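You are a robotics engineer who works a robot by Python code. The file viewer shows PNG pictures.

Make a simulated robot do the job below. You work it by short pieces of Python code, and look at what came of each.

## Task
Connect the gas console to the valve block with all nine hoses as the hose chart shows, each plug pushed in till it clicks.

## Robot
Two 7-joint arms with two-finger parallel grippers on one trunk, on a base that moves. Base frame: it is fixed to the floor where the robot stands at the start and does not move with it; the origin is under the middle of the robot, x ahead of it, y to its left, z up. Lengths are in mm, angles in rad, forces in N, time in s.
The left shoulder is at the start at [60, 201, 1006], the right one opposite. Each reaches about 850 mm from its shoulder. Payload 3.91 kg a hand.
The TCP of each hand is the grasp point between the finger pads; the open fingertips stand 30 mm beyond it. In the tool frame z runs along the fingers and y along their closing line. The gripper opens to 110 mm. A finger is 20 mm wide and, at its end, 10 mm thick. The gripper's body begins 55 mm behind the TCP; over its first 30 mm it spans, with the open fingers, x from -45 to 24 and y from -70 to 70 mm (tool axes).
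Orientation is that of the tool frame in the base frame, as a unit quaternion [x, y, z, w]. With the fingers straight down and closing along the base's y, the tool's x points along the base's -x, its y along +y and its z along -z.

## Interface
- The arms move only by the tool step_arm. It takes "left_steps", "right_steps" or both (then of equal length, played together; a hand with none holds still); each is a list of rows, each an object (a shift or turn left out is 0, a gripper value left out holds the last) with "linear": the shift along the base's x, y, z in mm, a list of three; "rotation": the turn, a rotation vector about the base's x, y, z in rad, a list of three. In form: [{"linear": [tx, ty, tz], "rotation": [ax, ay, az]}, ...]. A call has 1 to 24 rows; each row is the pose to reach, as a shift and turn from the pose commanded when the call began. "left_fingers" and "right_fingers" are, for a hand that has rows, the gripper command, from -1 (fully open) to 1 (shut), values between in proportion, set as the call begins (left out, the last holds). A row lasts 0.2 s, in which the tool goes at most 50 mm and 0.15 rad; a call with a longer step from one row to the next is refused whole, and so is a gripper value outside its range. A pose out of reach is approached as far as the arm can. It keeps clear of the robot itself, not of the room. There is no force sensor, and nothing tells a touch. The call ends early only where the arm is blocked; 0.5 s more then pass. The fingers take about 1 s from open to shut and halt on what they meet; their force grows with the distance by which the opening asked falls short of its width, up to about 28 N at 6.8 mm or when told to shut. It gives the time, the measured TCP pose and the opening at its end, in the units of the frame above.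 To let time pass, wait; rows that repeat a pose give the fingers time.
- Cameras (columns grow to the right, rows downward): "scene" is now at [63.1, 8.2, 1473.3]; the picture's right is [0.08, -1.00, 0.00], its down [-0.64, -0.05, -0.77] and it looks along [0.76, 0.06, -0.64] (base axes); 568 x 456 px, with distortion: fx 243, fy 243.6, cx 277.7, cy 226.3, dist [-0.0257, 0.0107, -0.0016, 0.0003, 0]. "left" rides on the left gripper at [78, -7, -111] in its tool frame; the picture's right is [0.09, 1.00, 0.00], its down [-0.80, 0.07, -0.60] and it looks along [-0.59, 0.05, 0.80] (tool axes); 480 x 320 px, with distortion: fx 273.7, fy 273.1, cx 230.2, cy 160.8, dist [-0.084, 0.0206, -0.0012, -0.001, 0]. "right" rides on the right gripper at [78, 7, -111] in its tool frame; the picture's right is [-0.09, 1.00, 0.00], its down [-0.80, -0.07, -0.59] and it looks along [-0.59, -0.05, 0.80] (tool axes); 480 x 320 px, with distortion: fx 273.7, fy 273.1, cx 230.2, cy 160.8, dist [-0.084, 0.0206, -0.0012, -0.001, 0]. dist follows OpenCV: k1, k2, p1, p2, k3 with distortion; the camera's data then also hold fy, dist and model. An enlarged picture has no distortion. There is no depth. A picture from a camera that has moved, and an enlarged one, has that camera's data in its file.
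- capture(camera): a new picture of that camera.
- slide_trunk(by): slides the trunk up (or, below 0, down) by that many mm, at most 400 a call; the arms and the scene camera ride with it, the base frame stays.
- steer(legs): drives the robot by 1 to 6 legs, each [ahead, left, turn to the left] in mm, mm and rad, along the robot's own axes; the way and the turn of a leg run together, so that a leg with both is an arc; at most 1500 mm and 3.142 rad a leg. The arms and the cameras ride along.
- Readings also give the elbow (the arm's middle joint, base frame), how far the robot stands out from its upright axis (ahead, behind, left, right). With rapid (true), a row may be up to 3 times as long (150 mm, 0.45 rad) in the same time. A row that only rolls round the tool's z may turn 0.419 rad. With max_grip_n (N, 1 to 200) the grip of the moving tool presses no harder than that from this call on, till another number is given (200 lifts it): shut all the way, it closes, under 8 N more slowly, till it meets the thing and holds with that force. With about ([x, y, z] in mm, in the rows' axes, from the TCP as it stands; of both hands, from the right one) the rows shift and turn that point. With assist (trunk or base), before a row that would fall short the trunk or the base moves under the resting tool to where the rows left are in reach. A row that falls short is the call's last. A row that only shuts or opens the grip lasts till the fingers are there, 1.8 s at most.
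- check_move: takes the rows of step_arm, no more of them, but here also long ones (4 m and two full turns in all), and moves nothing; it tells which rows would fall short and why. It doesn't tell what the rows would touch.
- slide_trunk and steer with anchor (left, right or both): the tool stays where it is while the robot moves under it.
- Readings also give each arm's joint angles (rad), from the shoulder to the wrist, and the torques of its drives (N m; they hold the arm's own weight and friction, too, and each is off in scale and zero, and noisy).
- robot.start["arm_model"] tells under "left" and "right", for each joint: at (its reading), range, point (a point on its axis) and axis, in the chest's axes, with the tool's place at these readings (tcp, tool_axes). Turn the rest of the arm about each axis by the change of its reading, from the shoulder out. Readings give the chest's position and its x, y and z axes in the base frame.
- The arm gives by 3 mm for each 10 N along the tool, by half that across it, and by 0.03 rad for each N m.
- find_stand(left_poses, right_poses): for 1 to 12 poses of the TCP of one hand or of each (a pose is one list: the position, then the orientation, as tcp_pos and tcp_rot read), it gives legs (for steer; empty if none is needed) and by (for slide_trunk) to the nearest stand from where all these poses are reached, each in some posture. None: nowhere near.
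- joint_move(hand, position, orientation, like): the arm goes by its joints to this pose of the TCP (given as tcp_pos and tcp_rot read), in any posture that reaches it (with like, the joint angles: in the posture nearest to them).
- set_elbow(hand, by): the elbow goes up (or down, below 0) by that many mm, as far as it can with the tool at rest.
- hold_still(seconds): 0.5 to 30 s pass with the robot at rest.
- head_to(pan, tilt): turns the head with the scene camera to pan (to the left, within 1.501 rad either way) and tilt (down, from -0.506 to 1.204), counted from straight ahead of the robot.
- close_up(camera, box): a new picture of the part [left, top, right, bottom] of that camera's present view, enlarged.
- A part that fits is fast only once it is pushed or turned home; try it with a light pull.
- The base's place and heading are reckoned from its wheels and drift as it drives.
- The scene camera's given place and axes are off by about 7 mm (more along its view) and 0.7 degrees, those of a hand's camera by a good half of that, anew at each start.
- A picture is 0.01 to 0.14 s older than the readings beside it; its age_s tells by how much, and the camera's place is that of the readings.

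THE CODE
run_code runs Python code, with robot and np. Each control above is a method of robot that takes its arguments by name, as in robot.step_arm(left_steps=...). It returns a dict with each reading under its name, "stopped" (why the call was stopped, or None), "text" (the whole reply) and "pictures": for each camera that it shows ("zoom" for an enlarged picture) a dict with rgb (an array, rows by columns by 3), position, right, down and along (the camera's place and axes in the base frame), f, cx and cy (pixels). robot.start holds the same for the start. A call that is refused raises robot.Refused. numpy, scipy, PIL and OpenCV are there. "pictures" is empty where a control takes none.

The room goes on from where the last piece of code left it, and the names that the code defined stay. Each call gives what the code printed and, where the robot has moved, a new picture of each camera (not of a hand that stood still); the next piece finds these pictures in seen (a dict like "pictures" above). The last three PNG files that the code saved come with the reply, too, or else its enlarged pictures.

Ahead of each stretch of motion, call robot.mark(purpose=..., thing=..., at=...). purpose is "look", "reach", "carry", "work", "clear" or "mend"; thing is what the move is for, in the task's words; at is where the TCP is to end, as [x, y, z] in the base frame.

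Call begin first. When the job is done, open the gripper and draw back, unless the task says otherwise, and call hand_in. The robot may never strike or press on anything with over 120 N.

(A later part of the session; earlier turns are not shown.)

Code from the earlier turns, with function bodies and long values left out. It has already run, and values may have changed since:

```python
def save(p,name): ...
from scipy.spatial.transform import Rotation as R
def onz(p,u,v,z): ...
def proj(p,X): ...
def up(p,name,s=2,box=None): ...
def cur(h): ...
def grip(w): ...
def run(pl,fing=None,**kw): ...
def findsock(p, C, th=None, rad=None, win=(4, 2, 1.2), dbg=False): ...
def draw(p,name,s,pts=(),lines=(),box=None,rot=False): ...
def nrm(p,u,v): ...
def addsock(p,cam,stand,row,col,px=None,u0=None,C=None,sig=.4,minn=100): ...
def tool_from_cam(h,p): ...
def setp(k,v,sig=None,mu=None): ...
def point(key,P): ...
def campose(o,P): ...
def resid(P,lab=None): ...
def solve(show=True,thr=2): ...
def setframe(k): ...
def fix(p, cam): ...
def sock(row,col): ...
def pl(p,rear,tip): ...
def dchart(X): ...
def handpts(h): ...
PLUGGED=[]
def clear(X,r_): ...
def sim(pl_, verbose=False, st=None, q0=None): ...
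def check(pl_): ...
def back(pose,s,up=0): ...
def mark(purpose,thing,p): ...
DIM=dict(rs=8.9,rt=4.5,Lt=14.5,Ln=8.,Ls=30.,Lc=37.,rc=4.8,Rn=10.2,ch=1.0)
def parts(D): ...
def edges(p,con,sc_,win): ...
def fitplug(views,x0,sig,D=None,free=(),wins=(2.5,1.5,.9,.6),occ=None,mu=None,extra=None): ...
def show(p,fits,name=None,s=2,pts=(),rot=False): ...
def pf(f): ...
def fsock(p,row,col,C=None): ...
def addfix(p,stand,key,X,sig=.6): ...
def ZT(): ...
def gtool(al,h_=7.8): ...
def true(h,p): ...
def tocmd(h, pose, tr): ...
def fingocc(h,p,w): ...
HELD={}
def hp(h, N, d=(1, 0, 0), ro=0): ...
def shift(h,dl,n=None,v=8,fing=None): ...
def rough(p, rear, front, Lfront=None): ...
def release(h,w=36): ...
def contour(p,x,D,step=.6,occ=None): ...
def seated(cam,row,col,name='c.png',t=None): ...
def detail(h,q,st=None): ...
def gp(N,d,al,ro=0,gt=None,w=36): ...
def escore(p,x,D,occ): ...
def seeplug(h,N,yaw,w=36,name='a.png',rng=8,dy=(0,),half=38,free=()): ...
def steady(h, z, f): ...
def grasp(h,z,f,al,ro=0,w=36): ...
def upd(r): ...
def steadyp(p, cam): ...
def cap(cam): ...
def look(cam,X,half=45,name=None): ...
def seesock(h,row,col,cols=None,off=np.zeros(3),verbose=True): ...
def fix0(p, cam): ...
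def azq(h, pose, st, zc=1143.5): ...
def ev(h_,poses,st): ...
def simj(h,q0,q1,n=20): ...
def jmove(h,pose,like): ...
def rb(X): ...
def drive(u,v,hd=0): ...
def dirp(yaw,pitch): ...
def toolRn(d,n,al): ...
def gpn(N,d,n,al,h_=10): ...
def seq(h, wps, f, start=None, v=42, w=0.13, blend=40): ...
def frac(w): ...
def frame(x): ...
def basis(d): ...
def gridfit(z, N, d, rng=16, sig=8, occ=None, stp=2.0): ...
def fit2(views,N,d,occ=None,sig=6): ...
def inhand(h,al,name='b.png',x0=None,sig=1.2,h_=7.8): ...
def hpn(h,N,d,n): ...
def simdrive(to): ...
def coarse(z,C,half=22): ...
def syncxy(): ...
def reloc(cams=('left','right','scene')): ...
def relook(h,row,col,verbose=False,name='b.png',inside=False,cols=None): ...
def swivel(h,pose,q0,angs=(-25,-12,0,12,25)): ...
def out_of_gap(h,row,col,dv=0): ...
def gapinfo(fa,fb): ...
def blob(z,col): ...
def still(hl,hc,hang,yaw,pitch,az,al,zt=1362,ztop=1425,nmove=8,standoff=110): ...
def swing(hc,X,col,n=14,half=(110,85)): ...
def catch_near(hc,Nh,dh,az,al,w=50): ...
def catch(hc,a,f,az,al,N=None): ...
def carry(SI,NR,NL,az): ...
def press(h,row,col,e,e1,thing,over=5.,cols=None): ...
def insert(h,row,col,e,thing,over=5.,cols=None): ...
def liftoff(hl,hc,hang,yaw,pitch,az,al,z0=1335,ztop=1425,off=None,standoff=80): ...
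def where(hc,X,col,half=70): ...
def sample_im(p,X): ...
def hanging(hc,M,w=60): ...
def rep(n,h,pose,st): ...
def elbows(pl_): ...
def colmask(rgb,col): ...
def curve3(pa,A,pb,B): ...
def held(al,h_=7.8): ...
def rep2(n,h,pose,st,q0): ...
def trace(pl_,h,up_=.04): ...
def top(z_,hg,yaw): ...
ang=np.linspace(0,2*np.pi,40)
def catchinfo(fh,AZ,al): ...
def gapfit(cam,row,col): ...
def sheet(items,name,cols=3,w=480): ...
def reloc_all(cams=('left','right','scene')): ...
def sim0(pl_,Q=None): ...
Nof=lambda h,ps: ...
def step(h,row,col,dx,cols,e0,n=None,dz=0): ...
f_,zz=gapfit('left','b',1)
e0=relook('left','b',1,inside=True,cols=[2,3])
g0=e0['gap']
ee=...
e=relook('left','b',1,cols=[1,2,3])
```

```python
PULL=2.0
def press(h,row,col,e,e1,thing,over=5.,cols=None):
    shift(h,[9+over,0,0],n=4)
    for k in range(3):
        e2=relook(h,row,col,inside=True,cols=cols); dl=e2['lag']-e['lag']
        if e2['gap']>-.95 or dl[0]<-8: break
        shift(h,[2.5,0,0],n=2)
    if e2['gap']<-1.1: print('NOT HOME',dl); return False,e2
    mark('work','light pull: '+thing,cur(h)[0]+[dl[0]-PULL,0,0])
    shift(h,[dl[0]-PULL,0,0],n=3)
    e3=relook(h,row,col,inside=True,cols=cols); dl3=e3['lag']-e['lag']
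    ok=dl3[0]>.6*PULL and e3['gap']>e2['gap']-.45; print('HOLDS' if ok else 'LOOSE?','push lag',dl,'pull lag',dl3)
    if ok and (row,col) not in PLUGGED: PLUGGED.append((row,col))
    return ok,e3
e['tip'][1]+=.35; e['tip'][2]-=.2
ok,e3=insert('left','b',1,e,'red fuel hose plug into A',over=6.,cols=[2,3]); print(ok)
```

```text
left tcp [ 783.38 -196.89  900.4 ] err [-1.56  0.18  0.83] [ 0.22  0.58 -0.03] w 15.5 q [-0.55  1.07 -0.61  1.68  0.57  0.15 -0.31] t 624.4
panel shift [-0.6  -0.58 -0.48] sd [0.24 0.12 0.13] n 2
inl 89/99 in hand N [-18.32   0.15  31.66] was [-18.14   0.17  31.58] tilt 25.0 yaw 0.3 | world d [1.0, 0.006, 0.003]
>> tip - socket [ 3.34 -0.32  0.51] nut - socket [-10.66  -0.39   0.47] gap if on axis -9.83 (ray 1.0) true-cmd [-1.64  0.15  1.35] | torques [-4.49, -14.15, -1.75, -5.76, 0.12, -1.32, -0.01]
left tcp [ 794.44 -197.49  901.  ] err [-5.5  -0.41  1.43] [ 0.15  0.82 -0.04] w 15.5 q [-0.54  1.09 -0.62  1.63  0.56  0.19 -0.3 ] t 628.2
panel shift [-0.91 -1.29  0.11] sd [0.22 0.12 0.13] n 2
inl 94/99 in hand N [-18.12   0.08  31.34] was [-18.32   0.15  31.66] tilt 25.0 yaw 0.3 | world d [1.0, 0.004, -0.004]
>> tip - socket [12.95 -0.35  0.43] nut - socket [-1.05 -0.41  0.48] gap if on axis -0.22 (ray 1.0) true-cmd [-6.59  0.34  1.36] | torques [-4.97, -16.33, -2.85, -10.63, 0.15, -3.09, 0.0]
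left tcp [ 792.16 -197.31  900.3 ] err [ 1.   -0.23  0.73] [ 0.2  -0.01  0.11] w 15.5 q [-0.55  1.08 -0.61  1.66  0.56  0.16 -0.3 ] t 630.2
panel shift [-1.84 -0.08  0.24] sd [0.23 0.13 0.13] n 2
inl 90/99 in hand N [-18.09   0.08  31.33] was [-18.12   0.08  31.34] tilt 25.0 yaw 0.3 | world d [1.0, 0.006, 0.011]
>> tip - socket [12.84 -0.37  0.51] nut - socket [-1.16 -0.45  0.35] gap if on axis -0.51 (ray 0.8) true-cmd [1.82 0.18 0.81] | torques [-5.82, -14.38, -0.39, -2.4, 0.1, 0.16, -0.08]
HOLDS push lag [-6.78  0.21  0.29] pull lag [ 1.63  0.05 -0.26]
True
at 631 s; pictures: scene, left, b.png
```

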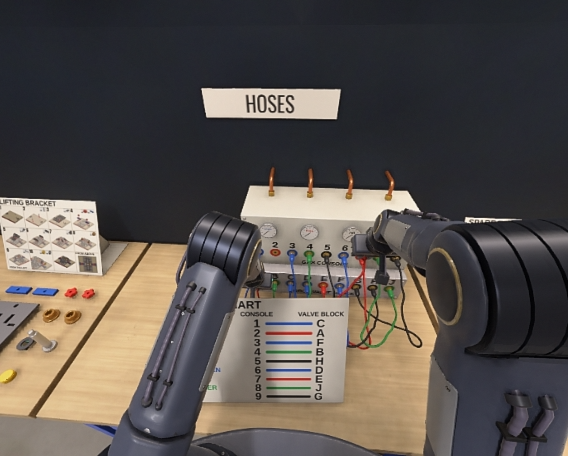

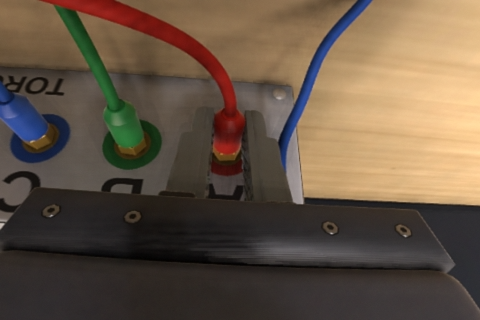

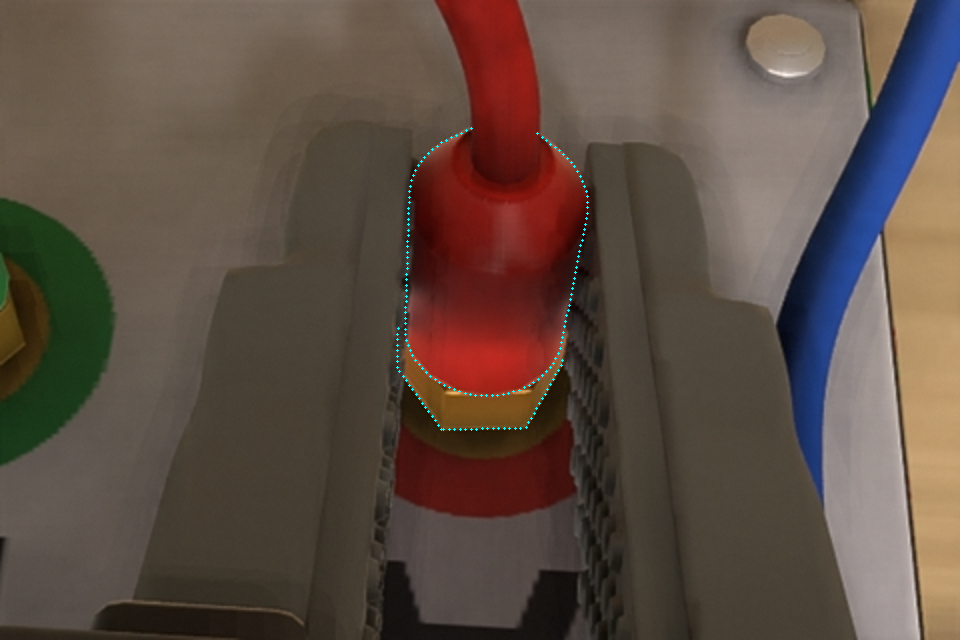

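```python
p,Rm=cur('left'); S2=sock('c',2)
wL=[(p+[-8,-3,42],Rm),hp('left',[795,-207,1010],dirp(0,-10)),hp('left',[775,-165,1120],dirp(0,-10)),hp('left',[720,0,1200],dirp(20,-10))]
wR=[hp('right',[815,-400,1068]),hp('right',S2-[34,25,-40]),hp('right',S2-[28,2,-10]),hp('right',S2-[26,0,0])]
pl_={'left':seq('left',wL,frac([.4,.8,1,1,1,1,1,1,1,1,.9,.7,.4,.2,.05,.02,.01,.01])),'right':seq('right',wR,frac([.02,.02,.05,.1,.3,.6,1,1,1,1,1,1,1,.9,.7,.5,.3,.15]),blend=15)}
Q=sim0(pl_); print(Q,detail('right',Q['right'])); check(pl_)
```

```text
left largest step 0.9
right largest step 0.66
l.chart=31 l.con=55 l.table=134 l.wall=240 l.plugs=24 r.chart=40 r.con=39 r.table=233 r.wall=229 r.plugs=77 arms=74
{'left': array([-0.98,  0.48, -1.41,  1.49,  0.16,  1.17, -0.04]), 'right': array([-1.08,  1.26, -0.95,  1.34,  0.53,  0.58,  0.25])} cam=43 brkt=76 link2=87 wrist=95 | elbow [ 426. -296. 1336.]
every row is in reach
at 635 s; pictures: scene
```

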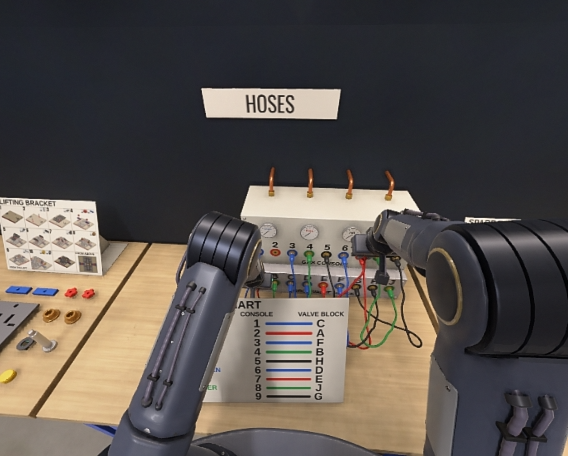

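```python
mark('clear','red fuel hose plug in A',wL[-1][0]); release('left',34)
mark('carry','red fuel hose plug to console 2',hp('right',S2)[0]); run(pl_)
e=relook('right','c',2,verbose=True,cols=[1,2,3,4]); look('left',[780,-230,920],200,'a.png')
```

```text
left tcp [ 791.44 -196.94  898.9 ] err [ 0.28  0.14 -0.67] [0.09 0.12 0.19] w 33.6 q [-0.55  1.08 -0.61  1.66  0.57  0.16 -0.3 ] t 636.3
left tcp [ 696.54   -8.94 1224.9 ] err [ 0.53 -0.13 -0.7 ] [ 0.    0.28 -0.37] w 33.6 q [-0.99  0.5  -1.43  1.49  0.18  1.18 -0.06] t 641.0
right tcp [ 805.32 -254.71 1017.3 ] err [-0.31 -0.06 -0.47] [-0.55  0.14  0.14] w 15.1 q [-1.07  1.25 -0.94  1.34  0.51  0.58  0.26] t 641.0
   c 1 [ 0.   -1.04 -0.36] 138 0.11 [18.1  11.19]
   c 2 [ 0.   -1.21  0.03] 78 0.17 [17.72 10.83]
   c 3 [ 0.   -1.   -0.48] 130 0.1 [18.16 11.22]
   c 4 [ 0.   -0.97 -0.52] 138 0.1 [18.17 11.22]
panel shift [ 0.18 -1.01 -0.37] sd [0.12 0.05 0.06] n 4
inl 102/112 in hand N [-17.13  -0.01  35.73] was [-16.48   0.14  36.24] tilt 26.1 yaw -0.2 | world d [0.997, -0.003, 0.074]
>> tip - socket [-12.84  -0.09   2.25] nut - socket [-26.8   -0.05   1.21]  true-cmd [-1.03  0.33  0.56] | torques [-5.95, -12.84, -2.84, -5.8, -0.07, -0.73, -0.04]
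at 641 s; pictures: scene, right, left, b.png, a.png
```

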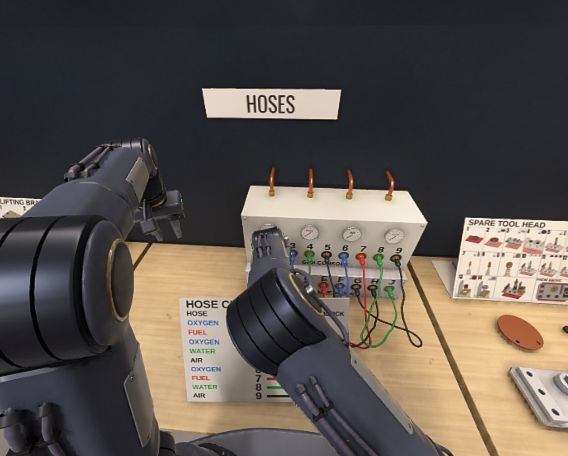

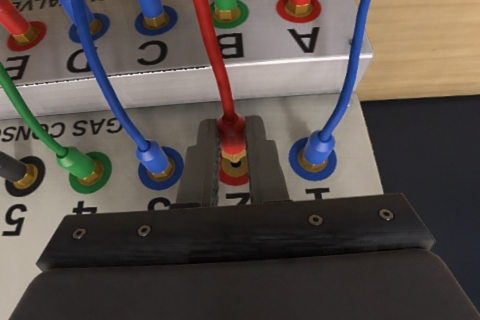

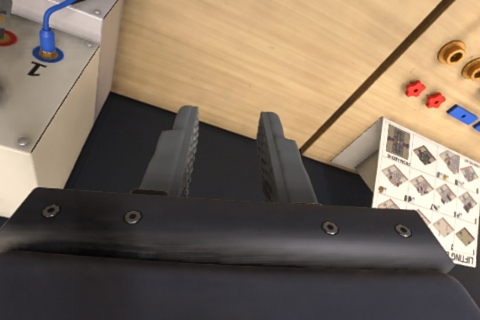

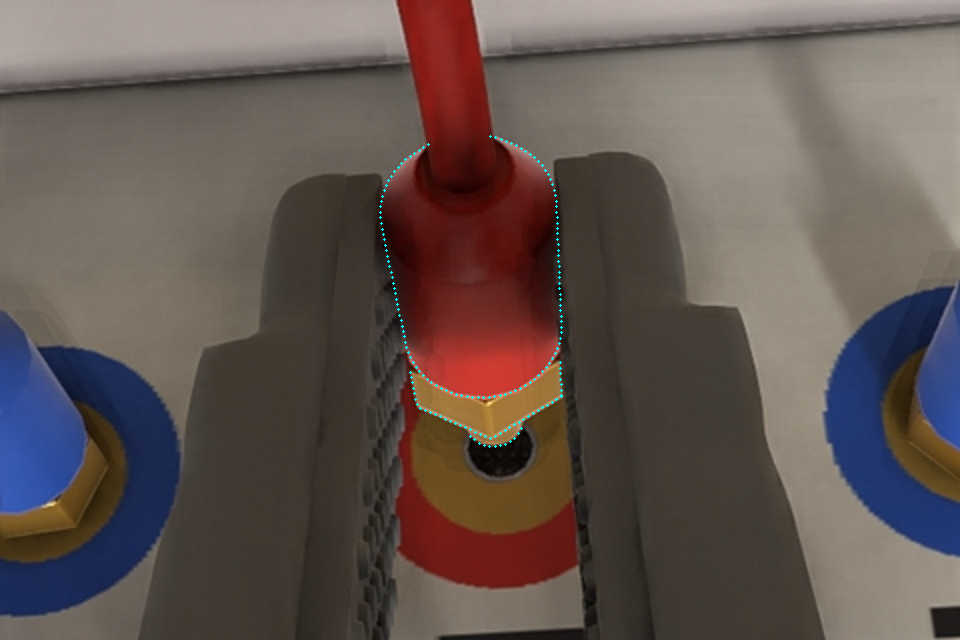

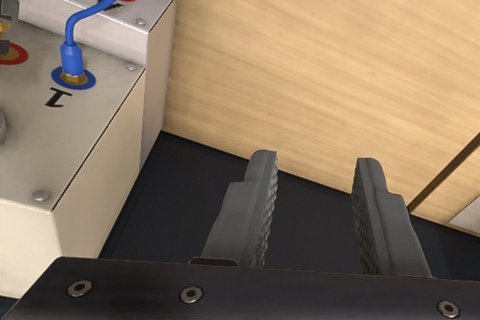

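```python
p,Rm=cur('right'); tip=p+Rm@(HELD['right'][0]+14*HELD['right'][1]); rows=[]
for t in(.3,.7,.93,1):
    Rc_=R.from_rotvec([0,np.radians(3.5)*t,0]).as_matrix(); rows.append((tip+Rc_@(p-tip)+t*np.array([8.0,0.1,-1.6]),Rc_@Rm))
mark('work','red fuel hose plug into console 2',rows[-1][0]+[18,0,0]); run({'right':rows})
e=relook('right','c',2,cols=[1,3,4]); Sx=sock('c',2)+e['t']
zt=look('right',Sx-[3,0,0],16); draw(zt,'a.png',2,pts=[(Sx+3.8*np.array([0,np.cos(t),np.sin(t)]),(0,255,0)) for t in ang[::4]]+[(Sx,(255,0,255))])
zl=look('left',Sx-[10,0,0],30,'c.png'); print('left camera: tip est at',proj(zl,Sx+e['tip']),'socket at',proj(zl,Sx))
```

```text
right tcp [ 816.55 -253.66 1018.9 ] err [ 1.55  0.89 -0.09] [-0.66  0.02  0.1 ] w 15.1 q [-1.03  1.27 -0.95  1.24  0.52  0.69  0.24] t 642.1
panel shift [ 0.33 -0.66 -0.01] sd [0.12 0.05 0.07] n 3
inl 101/115 in hand N [-17.18   0.01  35.68] was [-17.13  -0.01  35.73] tilt 26.0 yaw -0.1 | world d [1.0, -0.002, 0.017]
>> tip - socket [-3.78  1.43  1.77] nut - socket [-17.78   1.46   1.53]  true-cmd [-0.03  1.72  1.49] | torques [-7.16, -12.44, -3.4, -6.19, 0.07, -0.66, -0.05]
left camera: tip est at [  0.4  205.68] socket at [  1.78 218.86]
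at 644 s; pictures: scene, right, b.png, a.png, c.png
```

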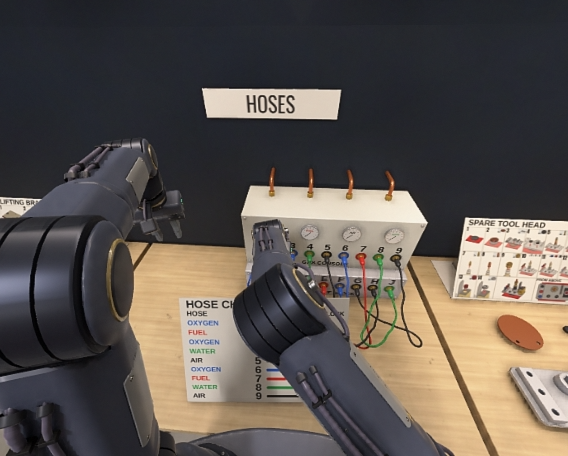

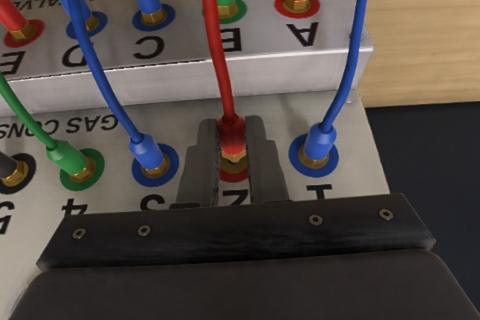

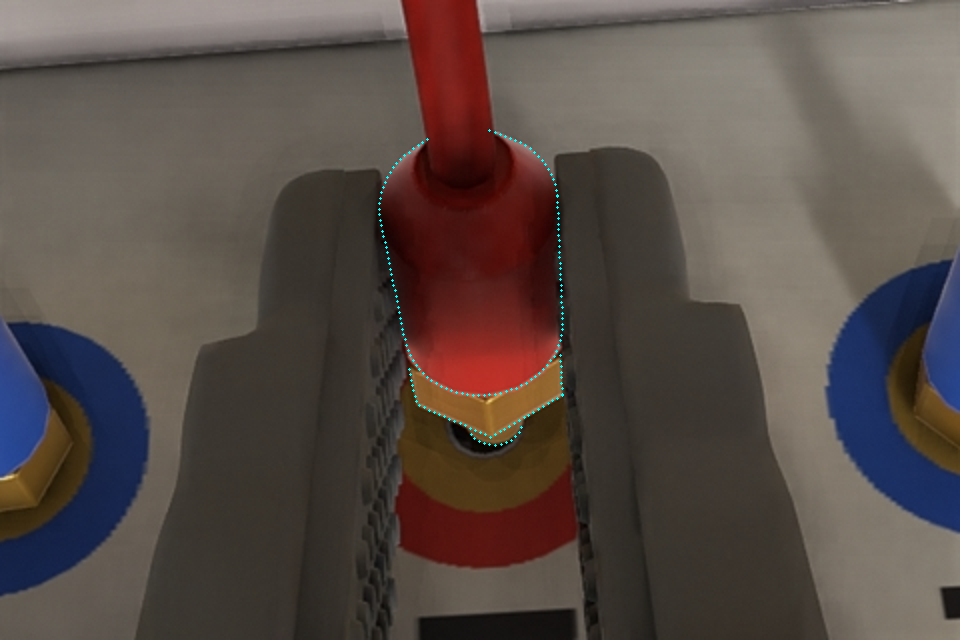

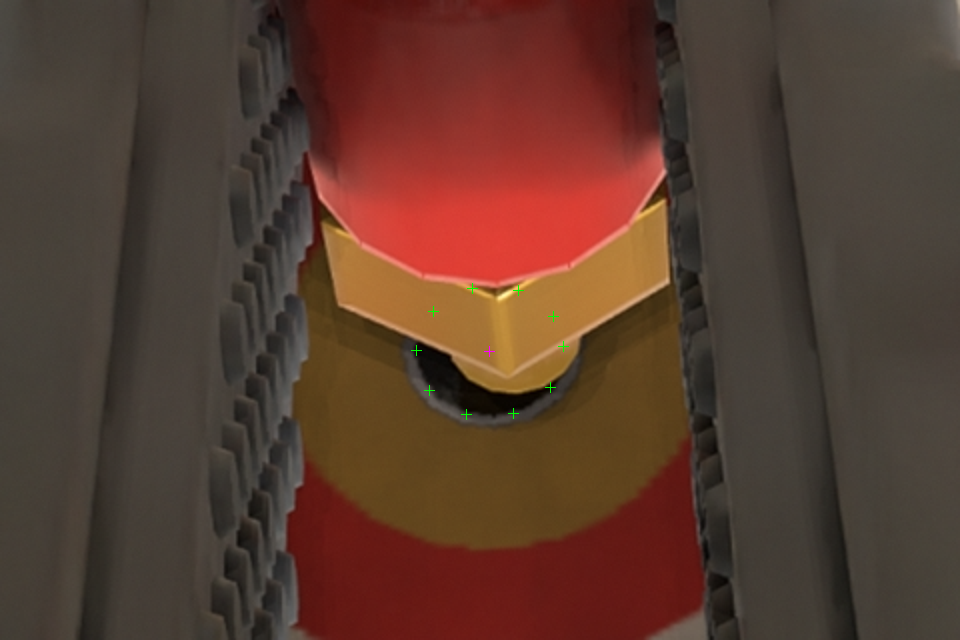

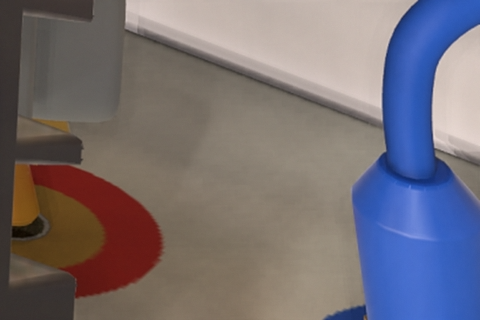

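```python
e2=dict(e); e2['tip']=np.array([-3.0,1.4,1.25]); e2['d']=np.array([1.,0,0]); e2['lag']=e['lag']+[-.5,0,0]
ok,e3=insert('right','c',2,e2,'red fuel hose plug into console 2',over=5.5,cols=[1,3,4]); print(ok,PLUGGED,len(PLUGGED))
```

```text
right tcp [ 821.8  -254.71 1018.1 ] err [-1.2   1.23  0.36] [-0.64  0.15  0.08] w 15.1 q [-1.    1.28 -0.95  1.21  0.52  0.7   0.24] t 644.7
panel shift [-1.44 -0.44 -0.01] sd [0.12 0.06 0.07] n 3
inl 92/104 in hand N [-17.49  -0.02  35.75] was [-17.18   0.01  35.68] tilt 25.0 yaw -0.2 | world d [1.0, -0.004, 0.031]
>> tip - socket [2.76 0.02 0.72] nut - socket [-11.24   0.07   0.28] gap if on axis -10.73 (ray 0.6) true-cmd [-1.73  1.77  1.49] | torques [-5.44, -12.52, -3.54, -7.18, -0.22, -1.32, 0.01]
right tcp [ 833.04 -255.69 1017.9 ] err [-4.46  0.25  0.16] [-0.54  1.21 -0.05] w 15.1 q [-0.96  1.3  -0.94  1.14  0.52  0.75  0.25] t 645.8
panel shift [-0.09 -0.54  0.11] sd [0.11 0.05 0.07] n 3
inl 97/105 in hand N [-17.39   0.02  34.91] was [-17.49  -0.02  35.75] tilt 23.6 yaw -0.2 | world d [0.999, -0.004, 0.043]
>> tip - socket [12.46  0.05  0.92] nut - socket [-1.53  0.1   0.32] gap if on axis -0.95 (ray 0.7) true-cmd [-5.72  1.85  1.26] | torques [-3.2, -13.71, -5.03, -10.13, -0.67, -4.33, -0.02]
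right tcp [ 832.59 -255.75 1017.5 ] err [ 2.29  0.2  -0.24] [-0.58  0.    0.23] w 15.1 q [-0.98  1.29 -0.94  1.17  0.52  0.72  0.25] t 646.8
panel shift [ 0.01 -1.55  0.97] sd [0.11 0.05 0.07] n 3
inl 98/104 in hand N [-17.11   0.02  34.86] was [-17.39   0.02  34.91] tilt 24.6 yaw -0.2 | world d [0.999, -0.004, 0.041]
>> tip - socket [12.19  0.05  1.05] nut - socket [-1.8   0.1   0.47] gap if on axis -0.93 (ray 1.0) true-cmd [1.07 1.77 0.95] | torques [-7.41, -13.32, -2.66, -5.43, -0.02, -0.35, -0.03]
HOLDS push lag [-5.19  0.13 -0.23] pull lag [ 1.6   0.06 -0.53]
True [('b', 7), ('c', 9), ('b', 9), ('c', 8), ('c', 7), ('b', 5), ('b', 3), ('c', 1), ('b', 6), ('c', 3), ('b', 8), ('c', 5), ('b', 4), ('c', 6), ('b', 2), ('c', 4), ('b', 1), ('c', 2)] 18
at 647 s; pictures: scene, right, b.png
```

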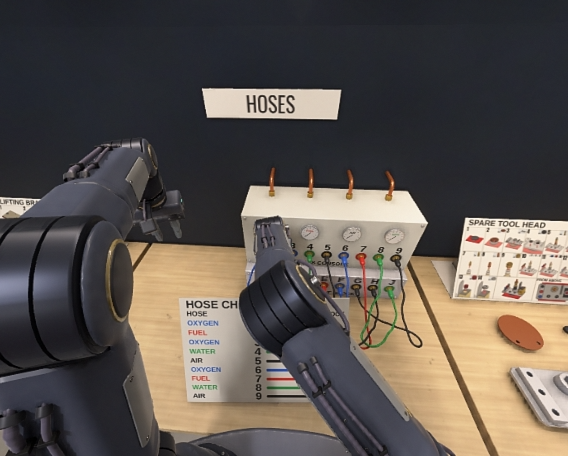

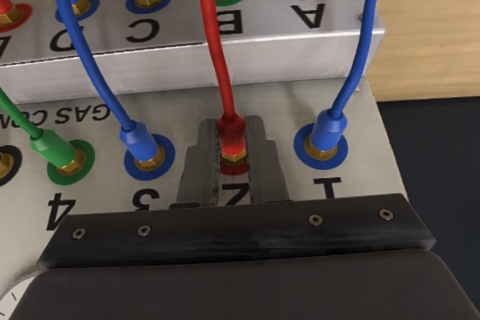

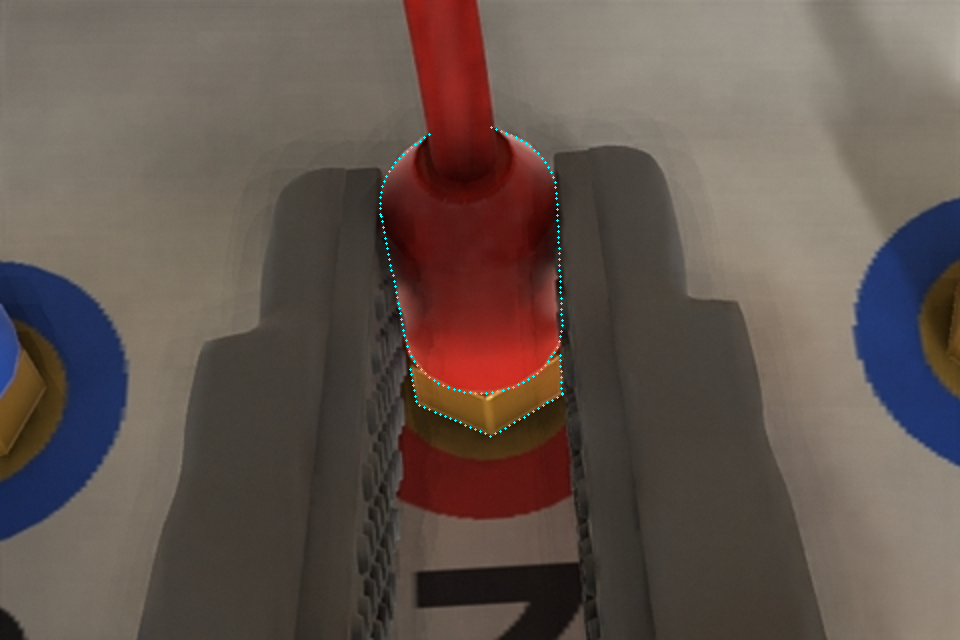

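```python
mark('clear','red fuel hose plug in console 2',back(cur('right'),70)[0]); release('right',40)
t,obs=seesock('right','c',2,cols=[1,3,4],verbose=False); Sx=sock('c',2)+t
zz=look('right',Sx-[12,0,0],30,'a.png'); D=dict(DIM,notip=1)
fs=[fitplug([zz],np.r_[Sx+[a,0,0],0,pi_,ro],[3,.15,.15,.05,.08,.6],D=D,mu=np.r_[Sx,0,0,ro]) for ro in(0,.35,.7) for pi_ in(0,.04) for a in(0,-1.5)]
f=max(fs,key=lambda f:f['inl']); print((f['N']-Sx).round(2),np.degrees(f['x'][3:5]).round(1),f['inl'],f['n'])
zl=look('left',Sx-[10,0,0],30,'c.png')
sheet([('right','c',1),('right','c',3),('right','c',4),('left','c',1)],'b.png',cols=2)
```

```text
right tcp [ 830.06 -254.51 1017.  ] err [-0.24  1.44 -0.74] [-0.67  0.13  0.21] w 40.3 q [-0.98  1.29 -0.94  1.18  0.52  0.72  0.25] t 647.8
panel shift [-0.45 -1.85  0.41] sd [0.12 0.06 0.07] n 3
[-1.17  0.05  0.06] [-0.2  2.1] 143 168
right c 1 ring n 115 nut-socket [ 0.15 -0.01  0.12] yaw/pitch [-0.7 -0.3] inl 137 179
right c 3 ring n 88 nut-socket [-0.4   0.06  0.04] yaw/pitch [0.1 1.6] inl 140 171
right c 4 ring n 136 nut-socket [ 0.04  0.04 -0.02] yaw/pitch [0.8 1.3] inl 169 197
left c 1 ring n 140 nut-socket [-0.14 -0.02  0.03] yaw/pitch [ 0.4 -0.5] inl 190 208
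at 648 s; pictures: scene, right, a.png, c.png, b.png
```

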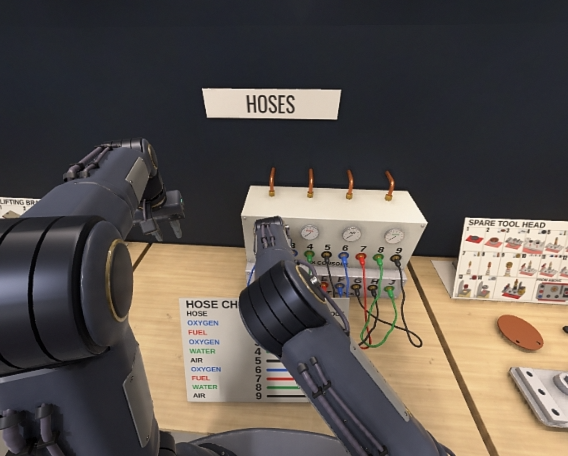

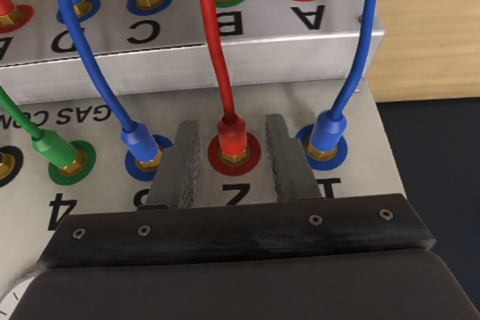

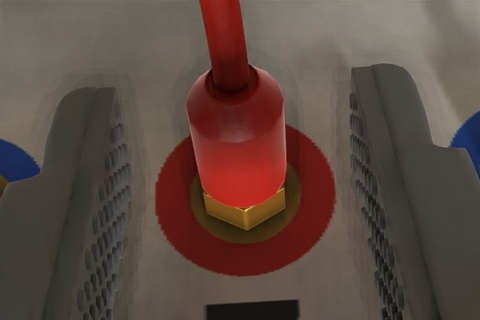

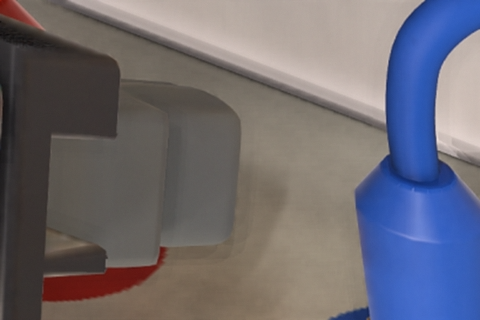

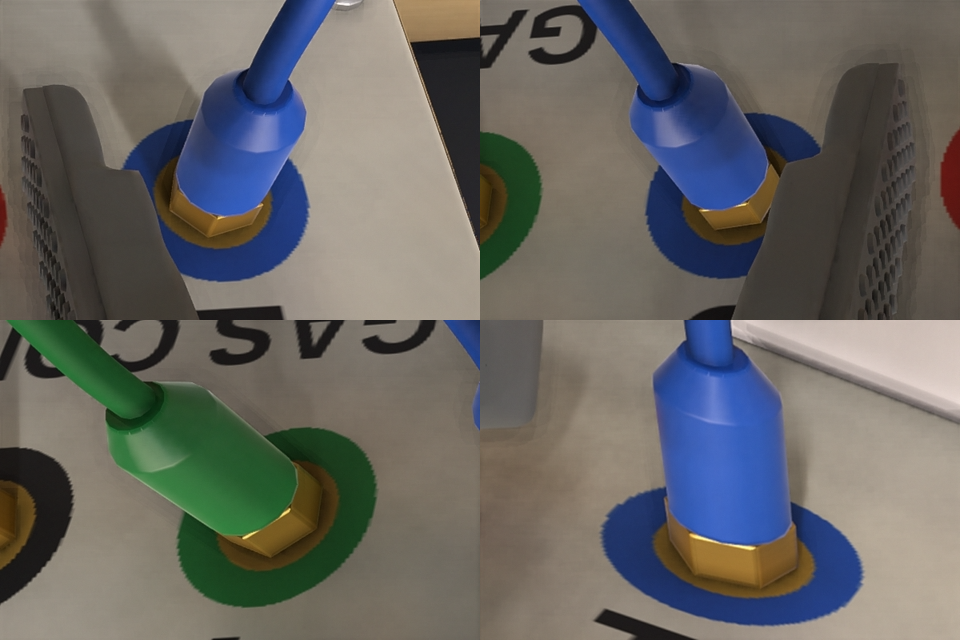

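```python
for k in range(2): f,zz=gapfit('right','c',2)
z2=look('right',sock('c',2)+t-[5,0,0],20,'a.png')
s=findsock(zz,sock('c',2),th=0.); print(s['X']-sock('c',2),s['n'],s['r'],t)
D=dict(DIM,notip=1)
for sg in(.15,.4):
    fs=[fitplug([zz],np.r_[Sx+[a,0,0],0,pi_,ro],[3,sg,sg,.05,.08,.6],D=D,mu=np.r_[Sx,0,0,ro]) for ro in(0,.35,.7) for pi_ in(0,.04) for a in(0,-1.5)]
    f=max(fs,key=lambda f:f['inl']); print(sg,(f['N']-Sx).round(2),np.degrees(f['x'][3:5]).round(1),f['inl'],f['n'])
show(zz,[f],'b.png',2)
```

```text
right c 2 ring n 126 nut-socket [-0.69  0.06  0.07] yaw/pitch [-0.2  2.5] inl 132 168
right c 2 ring n 129 nut-socket [-0.77  0.06  0.07] yaw/pitch [-0.2  2.6] inl 136 168
[ 0.   -1.92  0.01] 129 (np.float64(18.18669163650916), np.float64(11.20927737502867)) [-0.45 -1.85  0.41]
0.15 [-1.15  0.04  0.05] [-0.2  2.2] 145 168
0.4 [-1.66  0.09  0.29] [-0.1  1.8] 159 168
at 648 s; pictures: a.png, b.png
```

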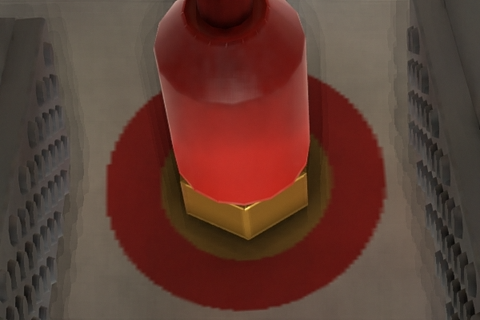

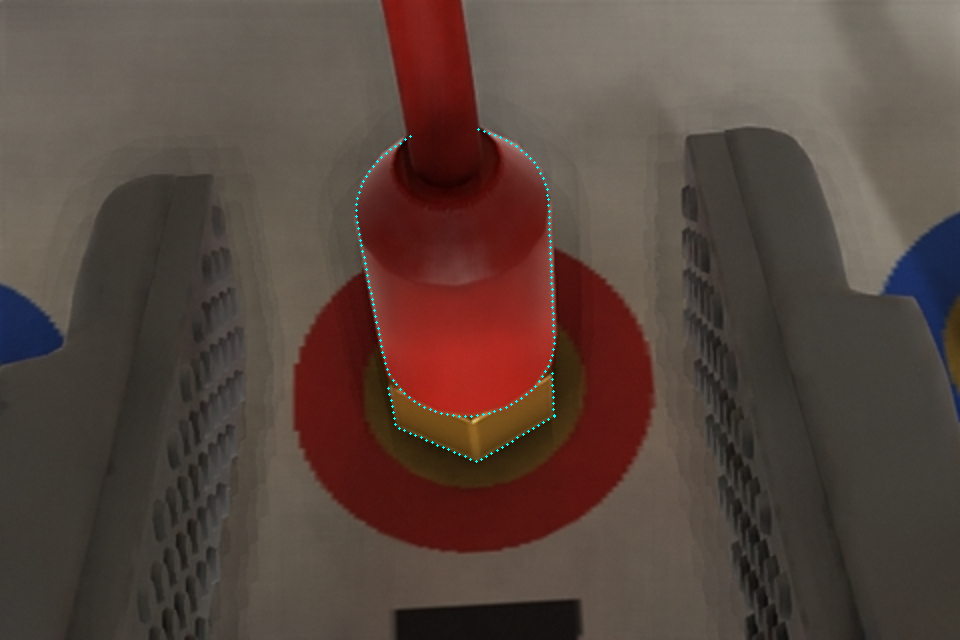

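```python
mark('work','red fuel hose plug into console 2: press home',cur('right')[0]+[7,0,1])
run({'right':[cur('right')]},fing={'right':1.})
shift('right',[7.5,0,1.3],n=3)
ee=relook('right','c',2,inside=True,cols=[1,3,4])
```

```text
right tcp [ 830.34 -254.61 1017.2 ] err [ 0.04  1.33 -0.54] [-0.64  0.15  0.08] w 15.5 q [-0.98  1.29 -0.94  1.17  0.52  0.72  0.25] t 648.6
right tcp [ 832.13 -255.26 1019.4 ] err [-5.67  0.69  0.36] [-0.77  1.36  0.01] w 15.5 q [-0.96  1.3  -0.94  1.14  0.51  0.76  0.25] t 649.5
panel shift [-0.92 -1.15  1.75] sd [0.11 0.06 0.07] n 3
inl 99/103 in hand N [-17.19   0.14  34.72] was [-17.11   0.02  34.86] tilt 25.5 yaw 0.2 | world d [1.0, 0.002, 0.002]
>> tip - socket [11.54  0.07  1.18] nut - socket [-2.46  0.04  1.16] gap if on axis -0.47 (ray 2.3) true-cmd [-6.56  1.64  0.9 ] | torques [-2.81, -14.21, -5.77, -10.42, -0.83, -4.58, -0.01]
at 649 s; pictures: scene, right, b.png
```

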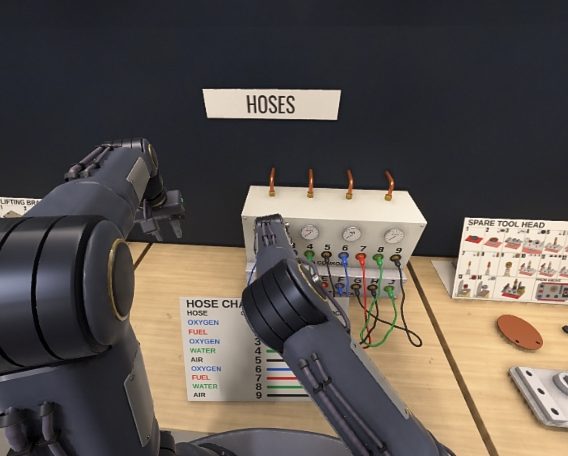

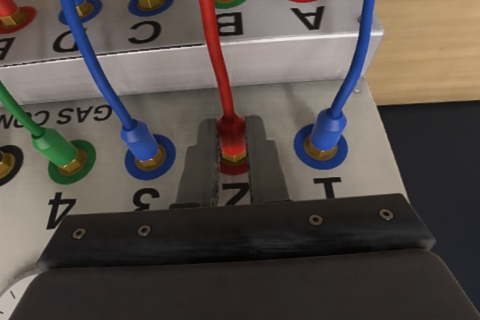

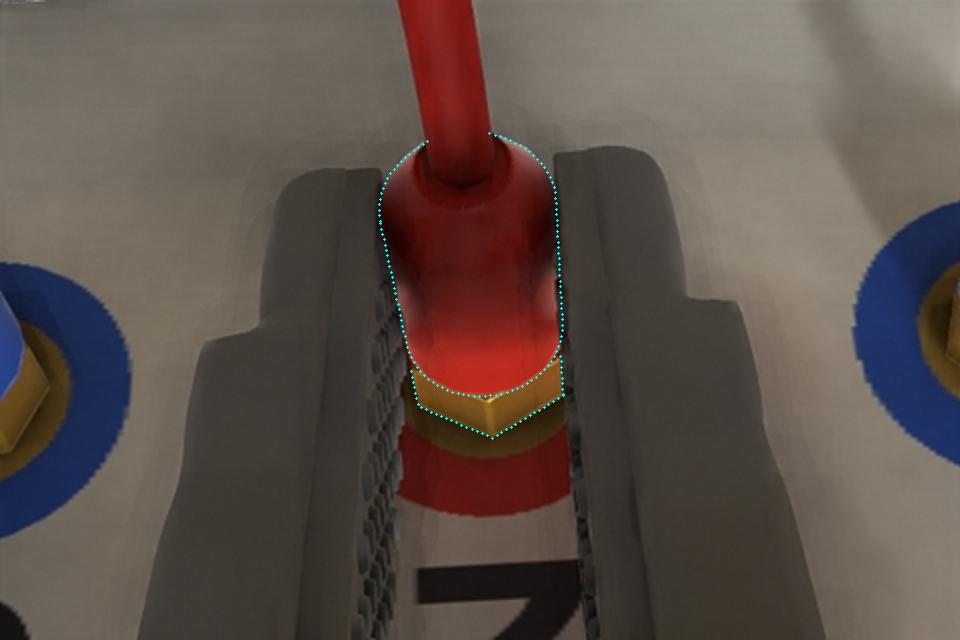

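```python
p,Rm=cur('right'); st_=(p+[-6.2,0,-.3],Rm)
fin=hp('right',[720,-560,1190],dirp(-5,-8))
pl_={'right':seq('right',[back(st_,70),(back(st_,140,10)[0]+[0,-30,0],Rm),fin],frac([.4,.8,1,1,1,1,1,1,1,1,.9,.7,.4,.2]),start=st_)}
sim0(pl_)
mark('clear','red fuel hose plug in console 2',fin[0]); shift('right',[-6.2,0,-.3],n=2); release('right',38)
if check(pl_): run(pl_,fing={'right':grip(40)})
zs=look('scene',[800,-430,930],300,'a.png')
```

```text
right largest step 0.91
r.chart=62 r.con=16 r.table=250 r.wall=205 r.plugs=81 arms=79
right tcp [ 831.94 -255.19 1019.1 ] err [0.34 0.76 0.36] [-0.65  0.75  0.06] w 15.5 q [-0.98  1.29 -0.94  1.16  0.51  0.74  0.25] t 650.1
right tcp [ 832.35 -254.06 1018.8 ] err [0.75 1.88 0.06] [-0.75  0.17  0.06] w 38.3 q [-0.98  1.29 -0.94  1.16  0.51  0.73  0.25] t 651.0
every row is in reach
right tcp [ 693.68 -556.85 1218.2 ] err [0.45 0.95 0.28] [-0.5   0.37  0.14] w 40.4 q [-1.19  0.48 -1.4   1.6   0.16  1.09 -0.12] t 654.9
at 655 s; pictures: scene, right, a.png
```

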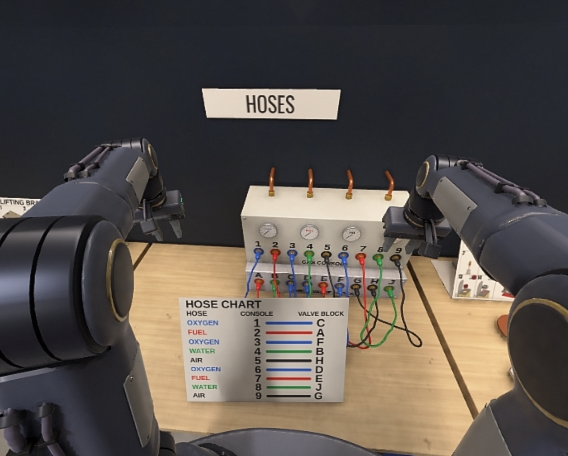

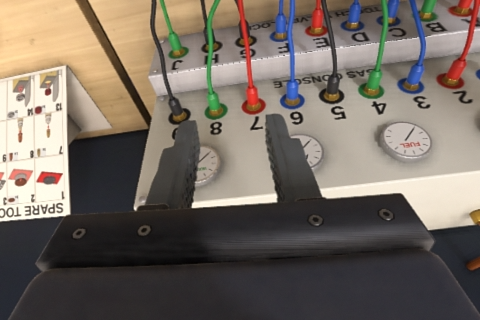

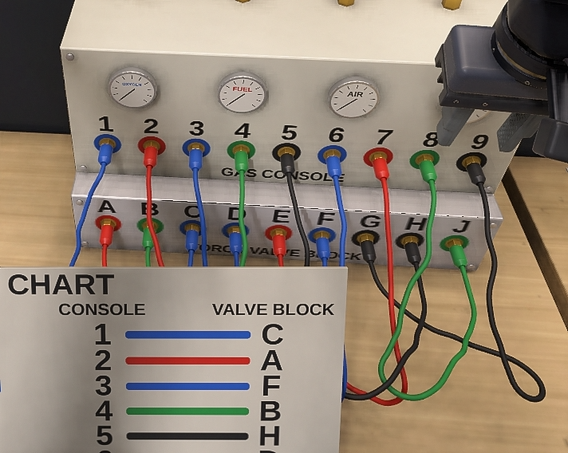

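```python
sheet([('scene','c',c) for c in range(1,10)],'a.png',cols=5,w=340)
sheet([('scene','b',c) for c in range(1,10)],'b.png',cols=5,w=340)
zc=look('scene',[520,-240,950],260,'c.png')
```

```text
scene c 1 ring n 140 nut-socket [-0.04 -0.06 -0.01] yaw/pitch [-0.6 -0.3] inl 145 163
scene c 2 ring n 133 nut-socket [-0.42 -0.    0.  ] yaw/pitch [ 0.1 -0.1] inl 162 170
scene c 3 ring n 139 nut-socket [-0.82 -0.02  0.01] yaw/pitch [ 0.  -0.2] inl 159 176
scene c 4 ring n 140 nut-socket [ 1.42 -0.03  0.01] yaw/pitch [0.5 6.3] inl 136 172
scene c 5 ring n 142 nut-socket [-0.85  0.03 -0.01] yaw/pitch [-0.5 -0.7] inl 132 161
scene c 6 ring n 141 nut-socket [-0.84 -0.06  0.02] yaw/pitch [-0.6  1.3] inl 152 170
scene c 7 ring n 138 nut-socket [-0.8   0.02 -0.01] yaw/pitch [-0.9 -0.4] inl 163 179
scene c 8 ring n 142 nut-socket [-0.82  0.04 -0.02] yaw/pitch [-1.4 -0.8] inl 165 177
scene c 9 ring n 141 nut-socket [-0.46  0.03 -0.02] yaw/pitch [-0.2 -0. ] inl 166 184
scene b 1 ring n 133 nut-socket [-0.38 -0.05 -0.  ] yaw/pitch [0.8 0.4] inl 169 183
scene b 2 ring n 127 nut-socket [-0.12  0.06  0.01] yaw/pitch [-0.1  0.8] inl 136 159
scene b 3 ring n 119 nut-socket [-0.48  0.06  0.  ] yaw/pitch [-0.5  0.5] inl 172 175
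scene b 4 ring n 103 nut-socket [-0.23  0.05  0.  ] yaw/pitch [0.4 0.7] inl 161 181
scene b 5 ring n 137 nut-socket [-0.45  0.03  0.  ] yaw/pitch [-0.1 -0.1] inl 151 180
scene b 6 ring n 143 nut-socket [-0.63  0.07 -0.01] yaw/pitch [-1.2  0.3] inl 159 176
scene b 7 ring n 141 nut-socket [-0.99  0.02 -0.01] yaw/pitch [ 0.2 -0. ] inl 164 176
scene b 8 ring n 140 nut-socket [-0.55  0.03 -0.01] yaw/pitch [-1.  -2.6] inl 164 178
scene b 9 ring n 143 nut-socket [-0.8  -0.06  0.03] yaw/pitch [-0.7 -1.4] inl 168 182
at 655 s; pictures: a.png, b.png, c.png
```

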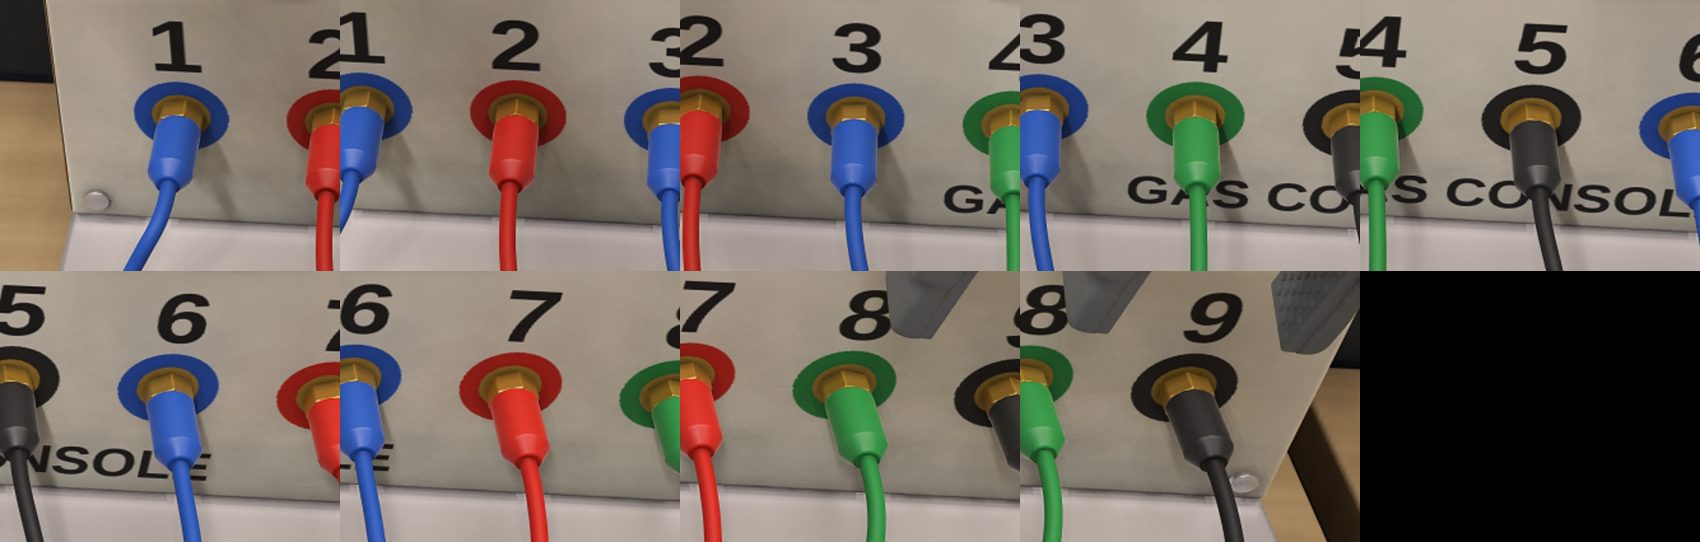

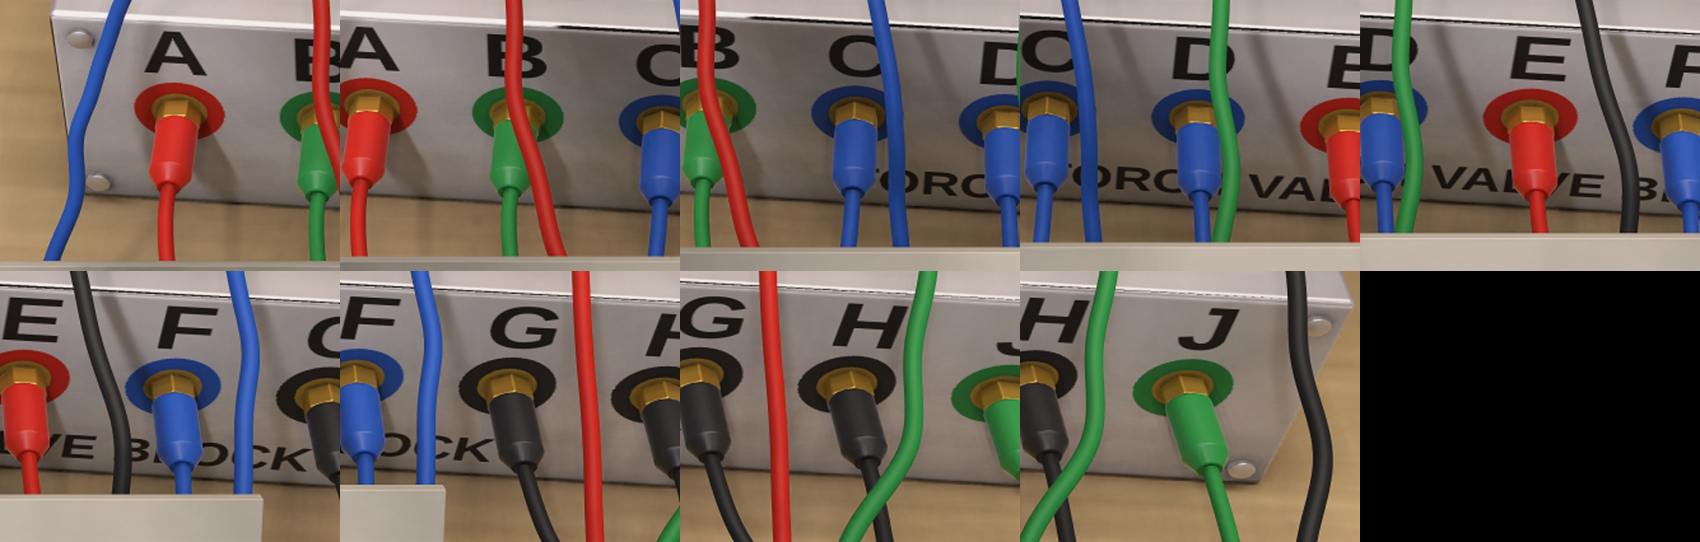

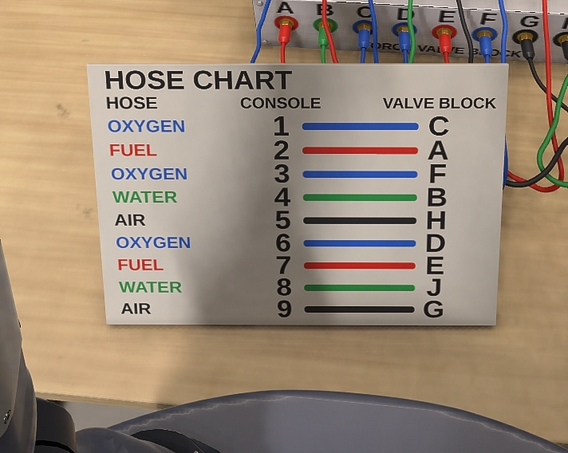

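```python
sheet([('right','c',c) for c in (3,4,5,6,7,8)]+[('right','b',c) for c in (5,6,7,8,9)],'a.png',cols=4,w=420)
p0=robot.start['pictures']['scene']; up(p0,'b.png',2); up(cap('scene'),'c.png',2)
print(onz(zc,106,324,820),onz(zc,496,324,820))
```

```text
right c 3 ring n 142 nut-socket [-0.17 -0.06 -0.01] yaw/pitch [-0.7  2. ] inl 180 202
right c 4 ring n 137 nut-socket [-0.13  0.02  0.03] yaw/pitch [0.1 1. ] inl 173 197
right c 5 ring n 137 nut-socket [-0.46  0.03  0.02] yaw/pitch [0.3 0.9] inl 169 186
right c 6 ring n 141 nut-socket [-0.56  0.01  0.02] yaw/pitch [-0.1  2.1] inl 175 178
right c 7 ring n 135 nut-socket [-0.43  0.03  0.01] yaw/pitch [-0.2  0.7] inl 171 177
right c 8 ring n 139 nut-socket [-0.8   0.08 -0.01] yaw/pitch [-1.5 -0.5] inl 168 173
right b 5 ring n 120 nut-socket [-0.97  0.08  0.03] yaw/pitch [ 0.8 -3.1] inl 168 201
right b 6 ring n 113 nut-socket [-0.44  0.13  0.02] yaw/pitch [-1.1  0.7] inl 181 197
right b 7 ring n 129 nut-socket [-0.48 -0.01 -0.  ] yaw/pitch [0.7 1.8] inl 151 166
right b 8 ring n 129 nut-socket [-0.62  0.1  -0.01] yaw/pitch [-1. -3.] inl 149 165
right b 9 ring n 145 nut-socket [-0.43  0.04 -0.01] yaw/pitch [ 0.3 -0.4] inl 176 188
[454.1  -44.37 820.  ] [ 485.23 -468.75  820.  ]
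at 655 s; pictures: a.png, b.png, c.png
```

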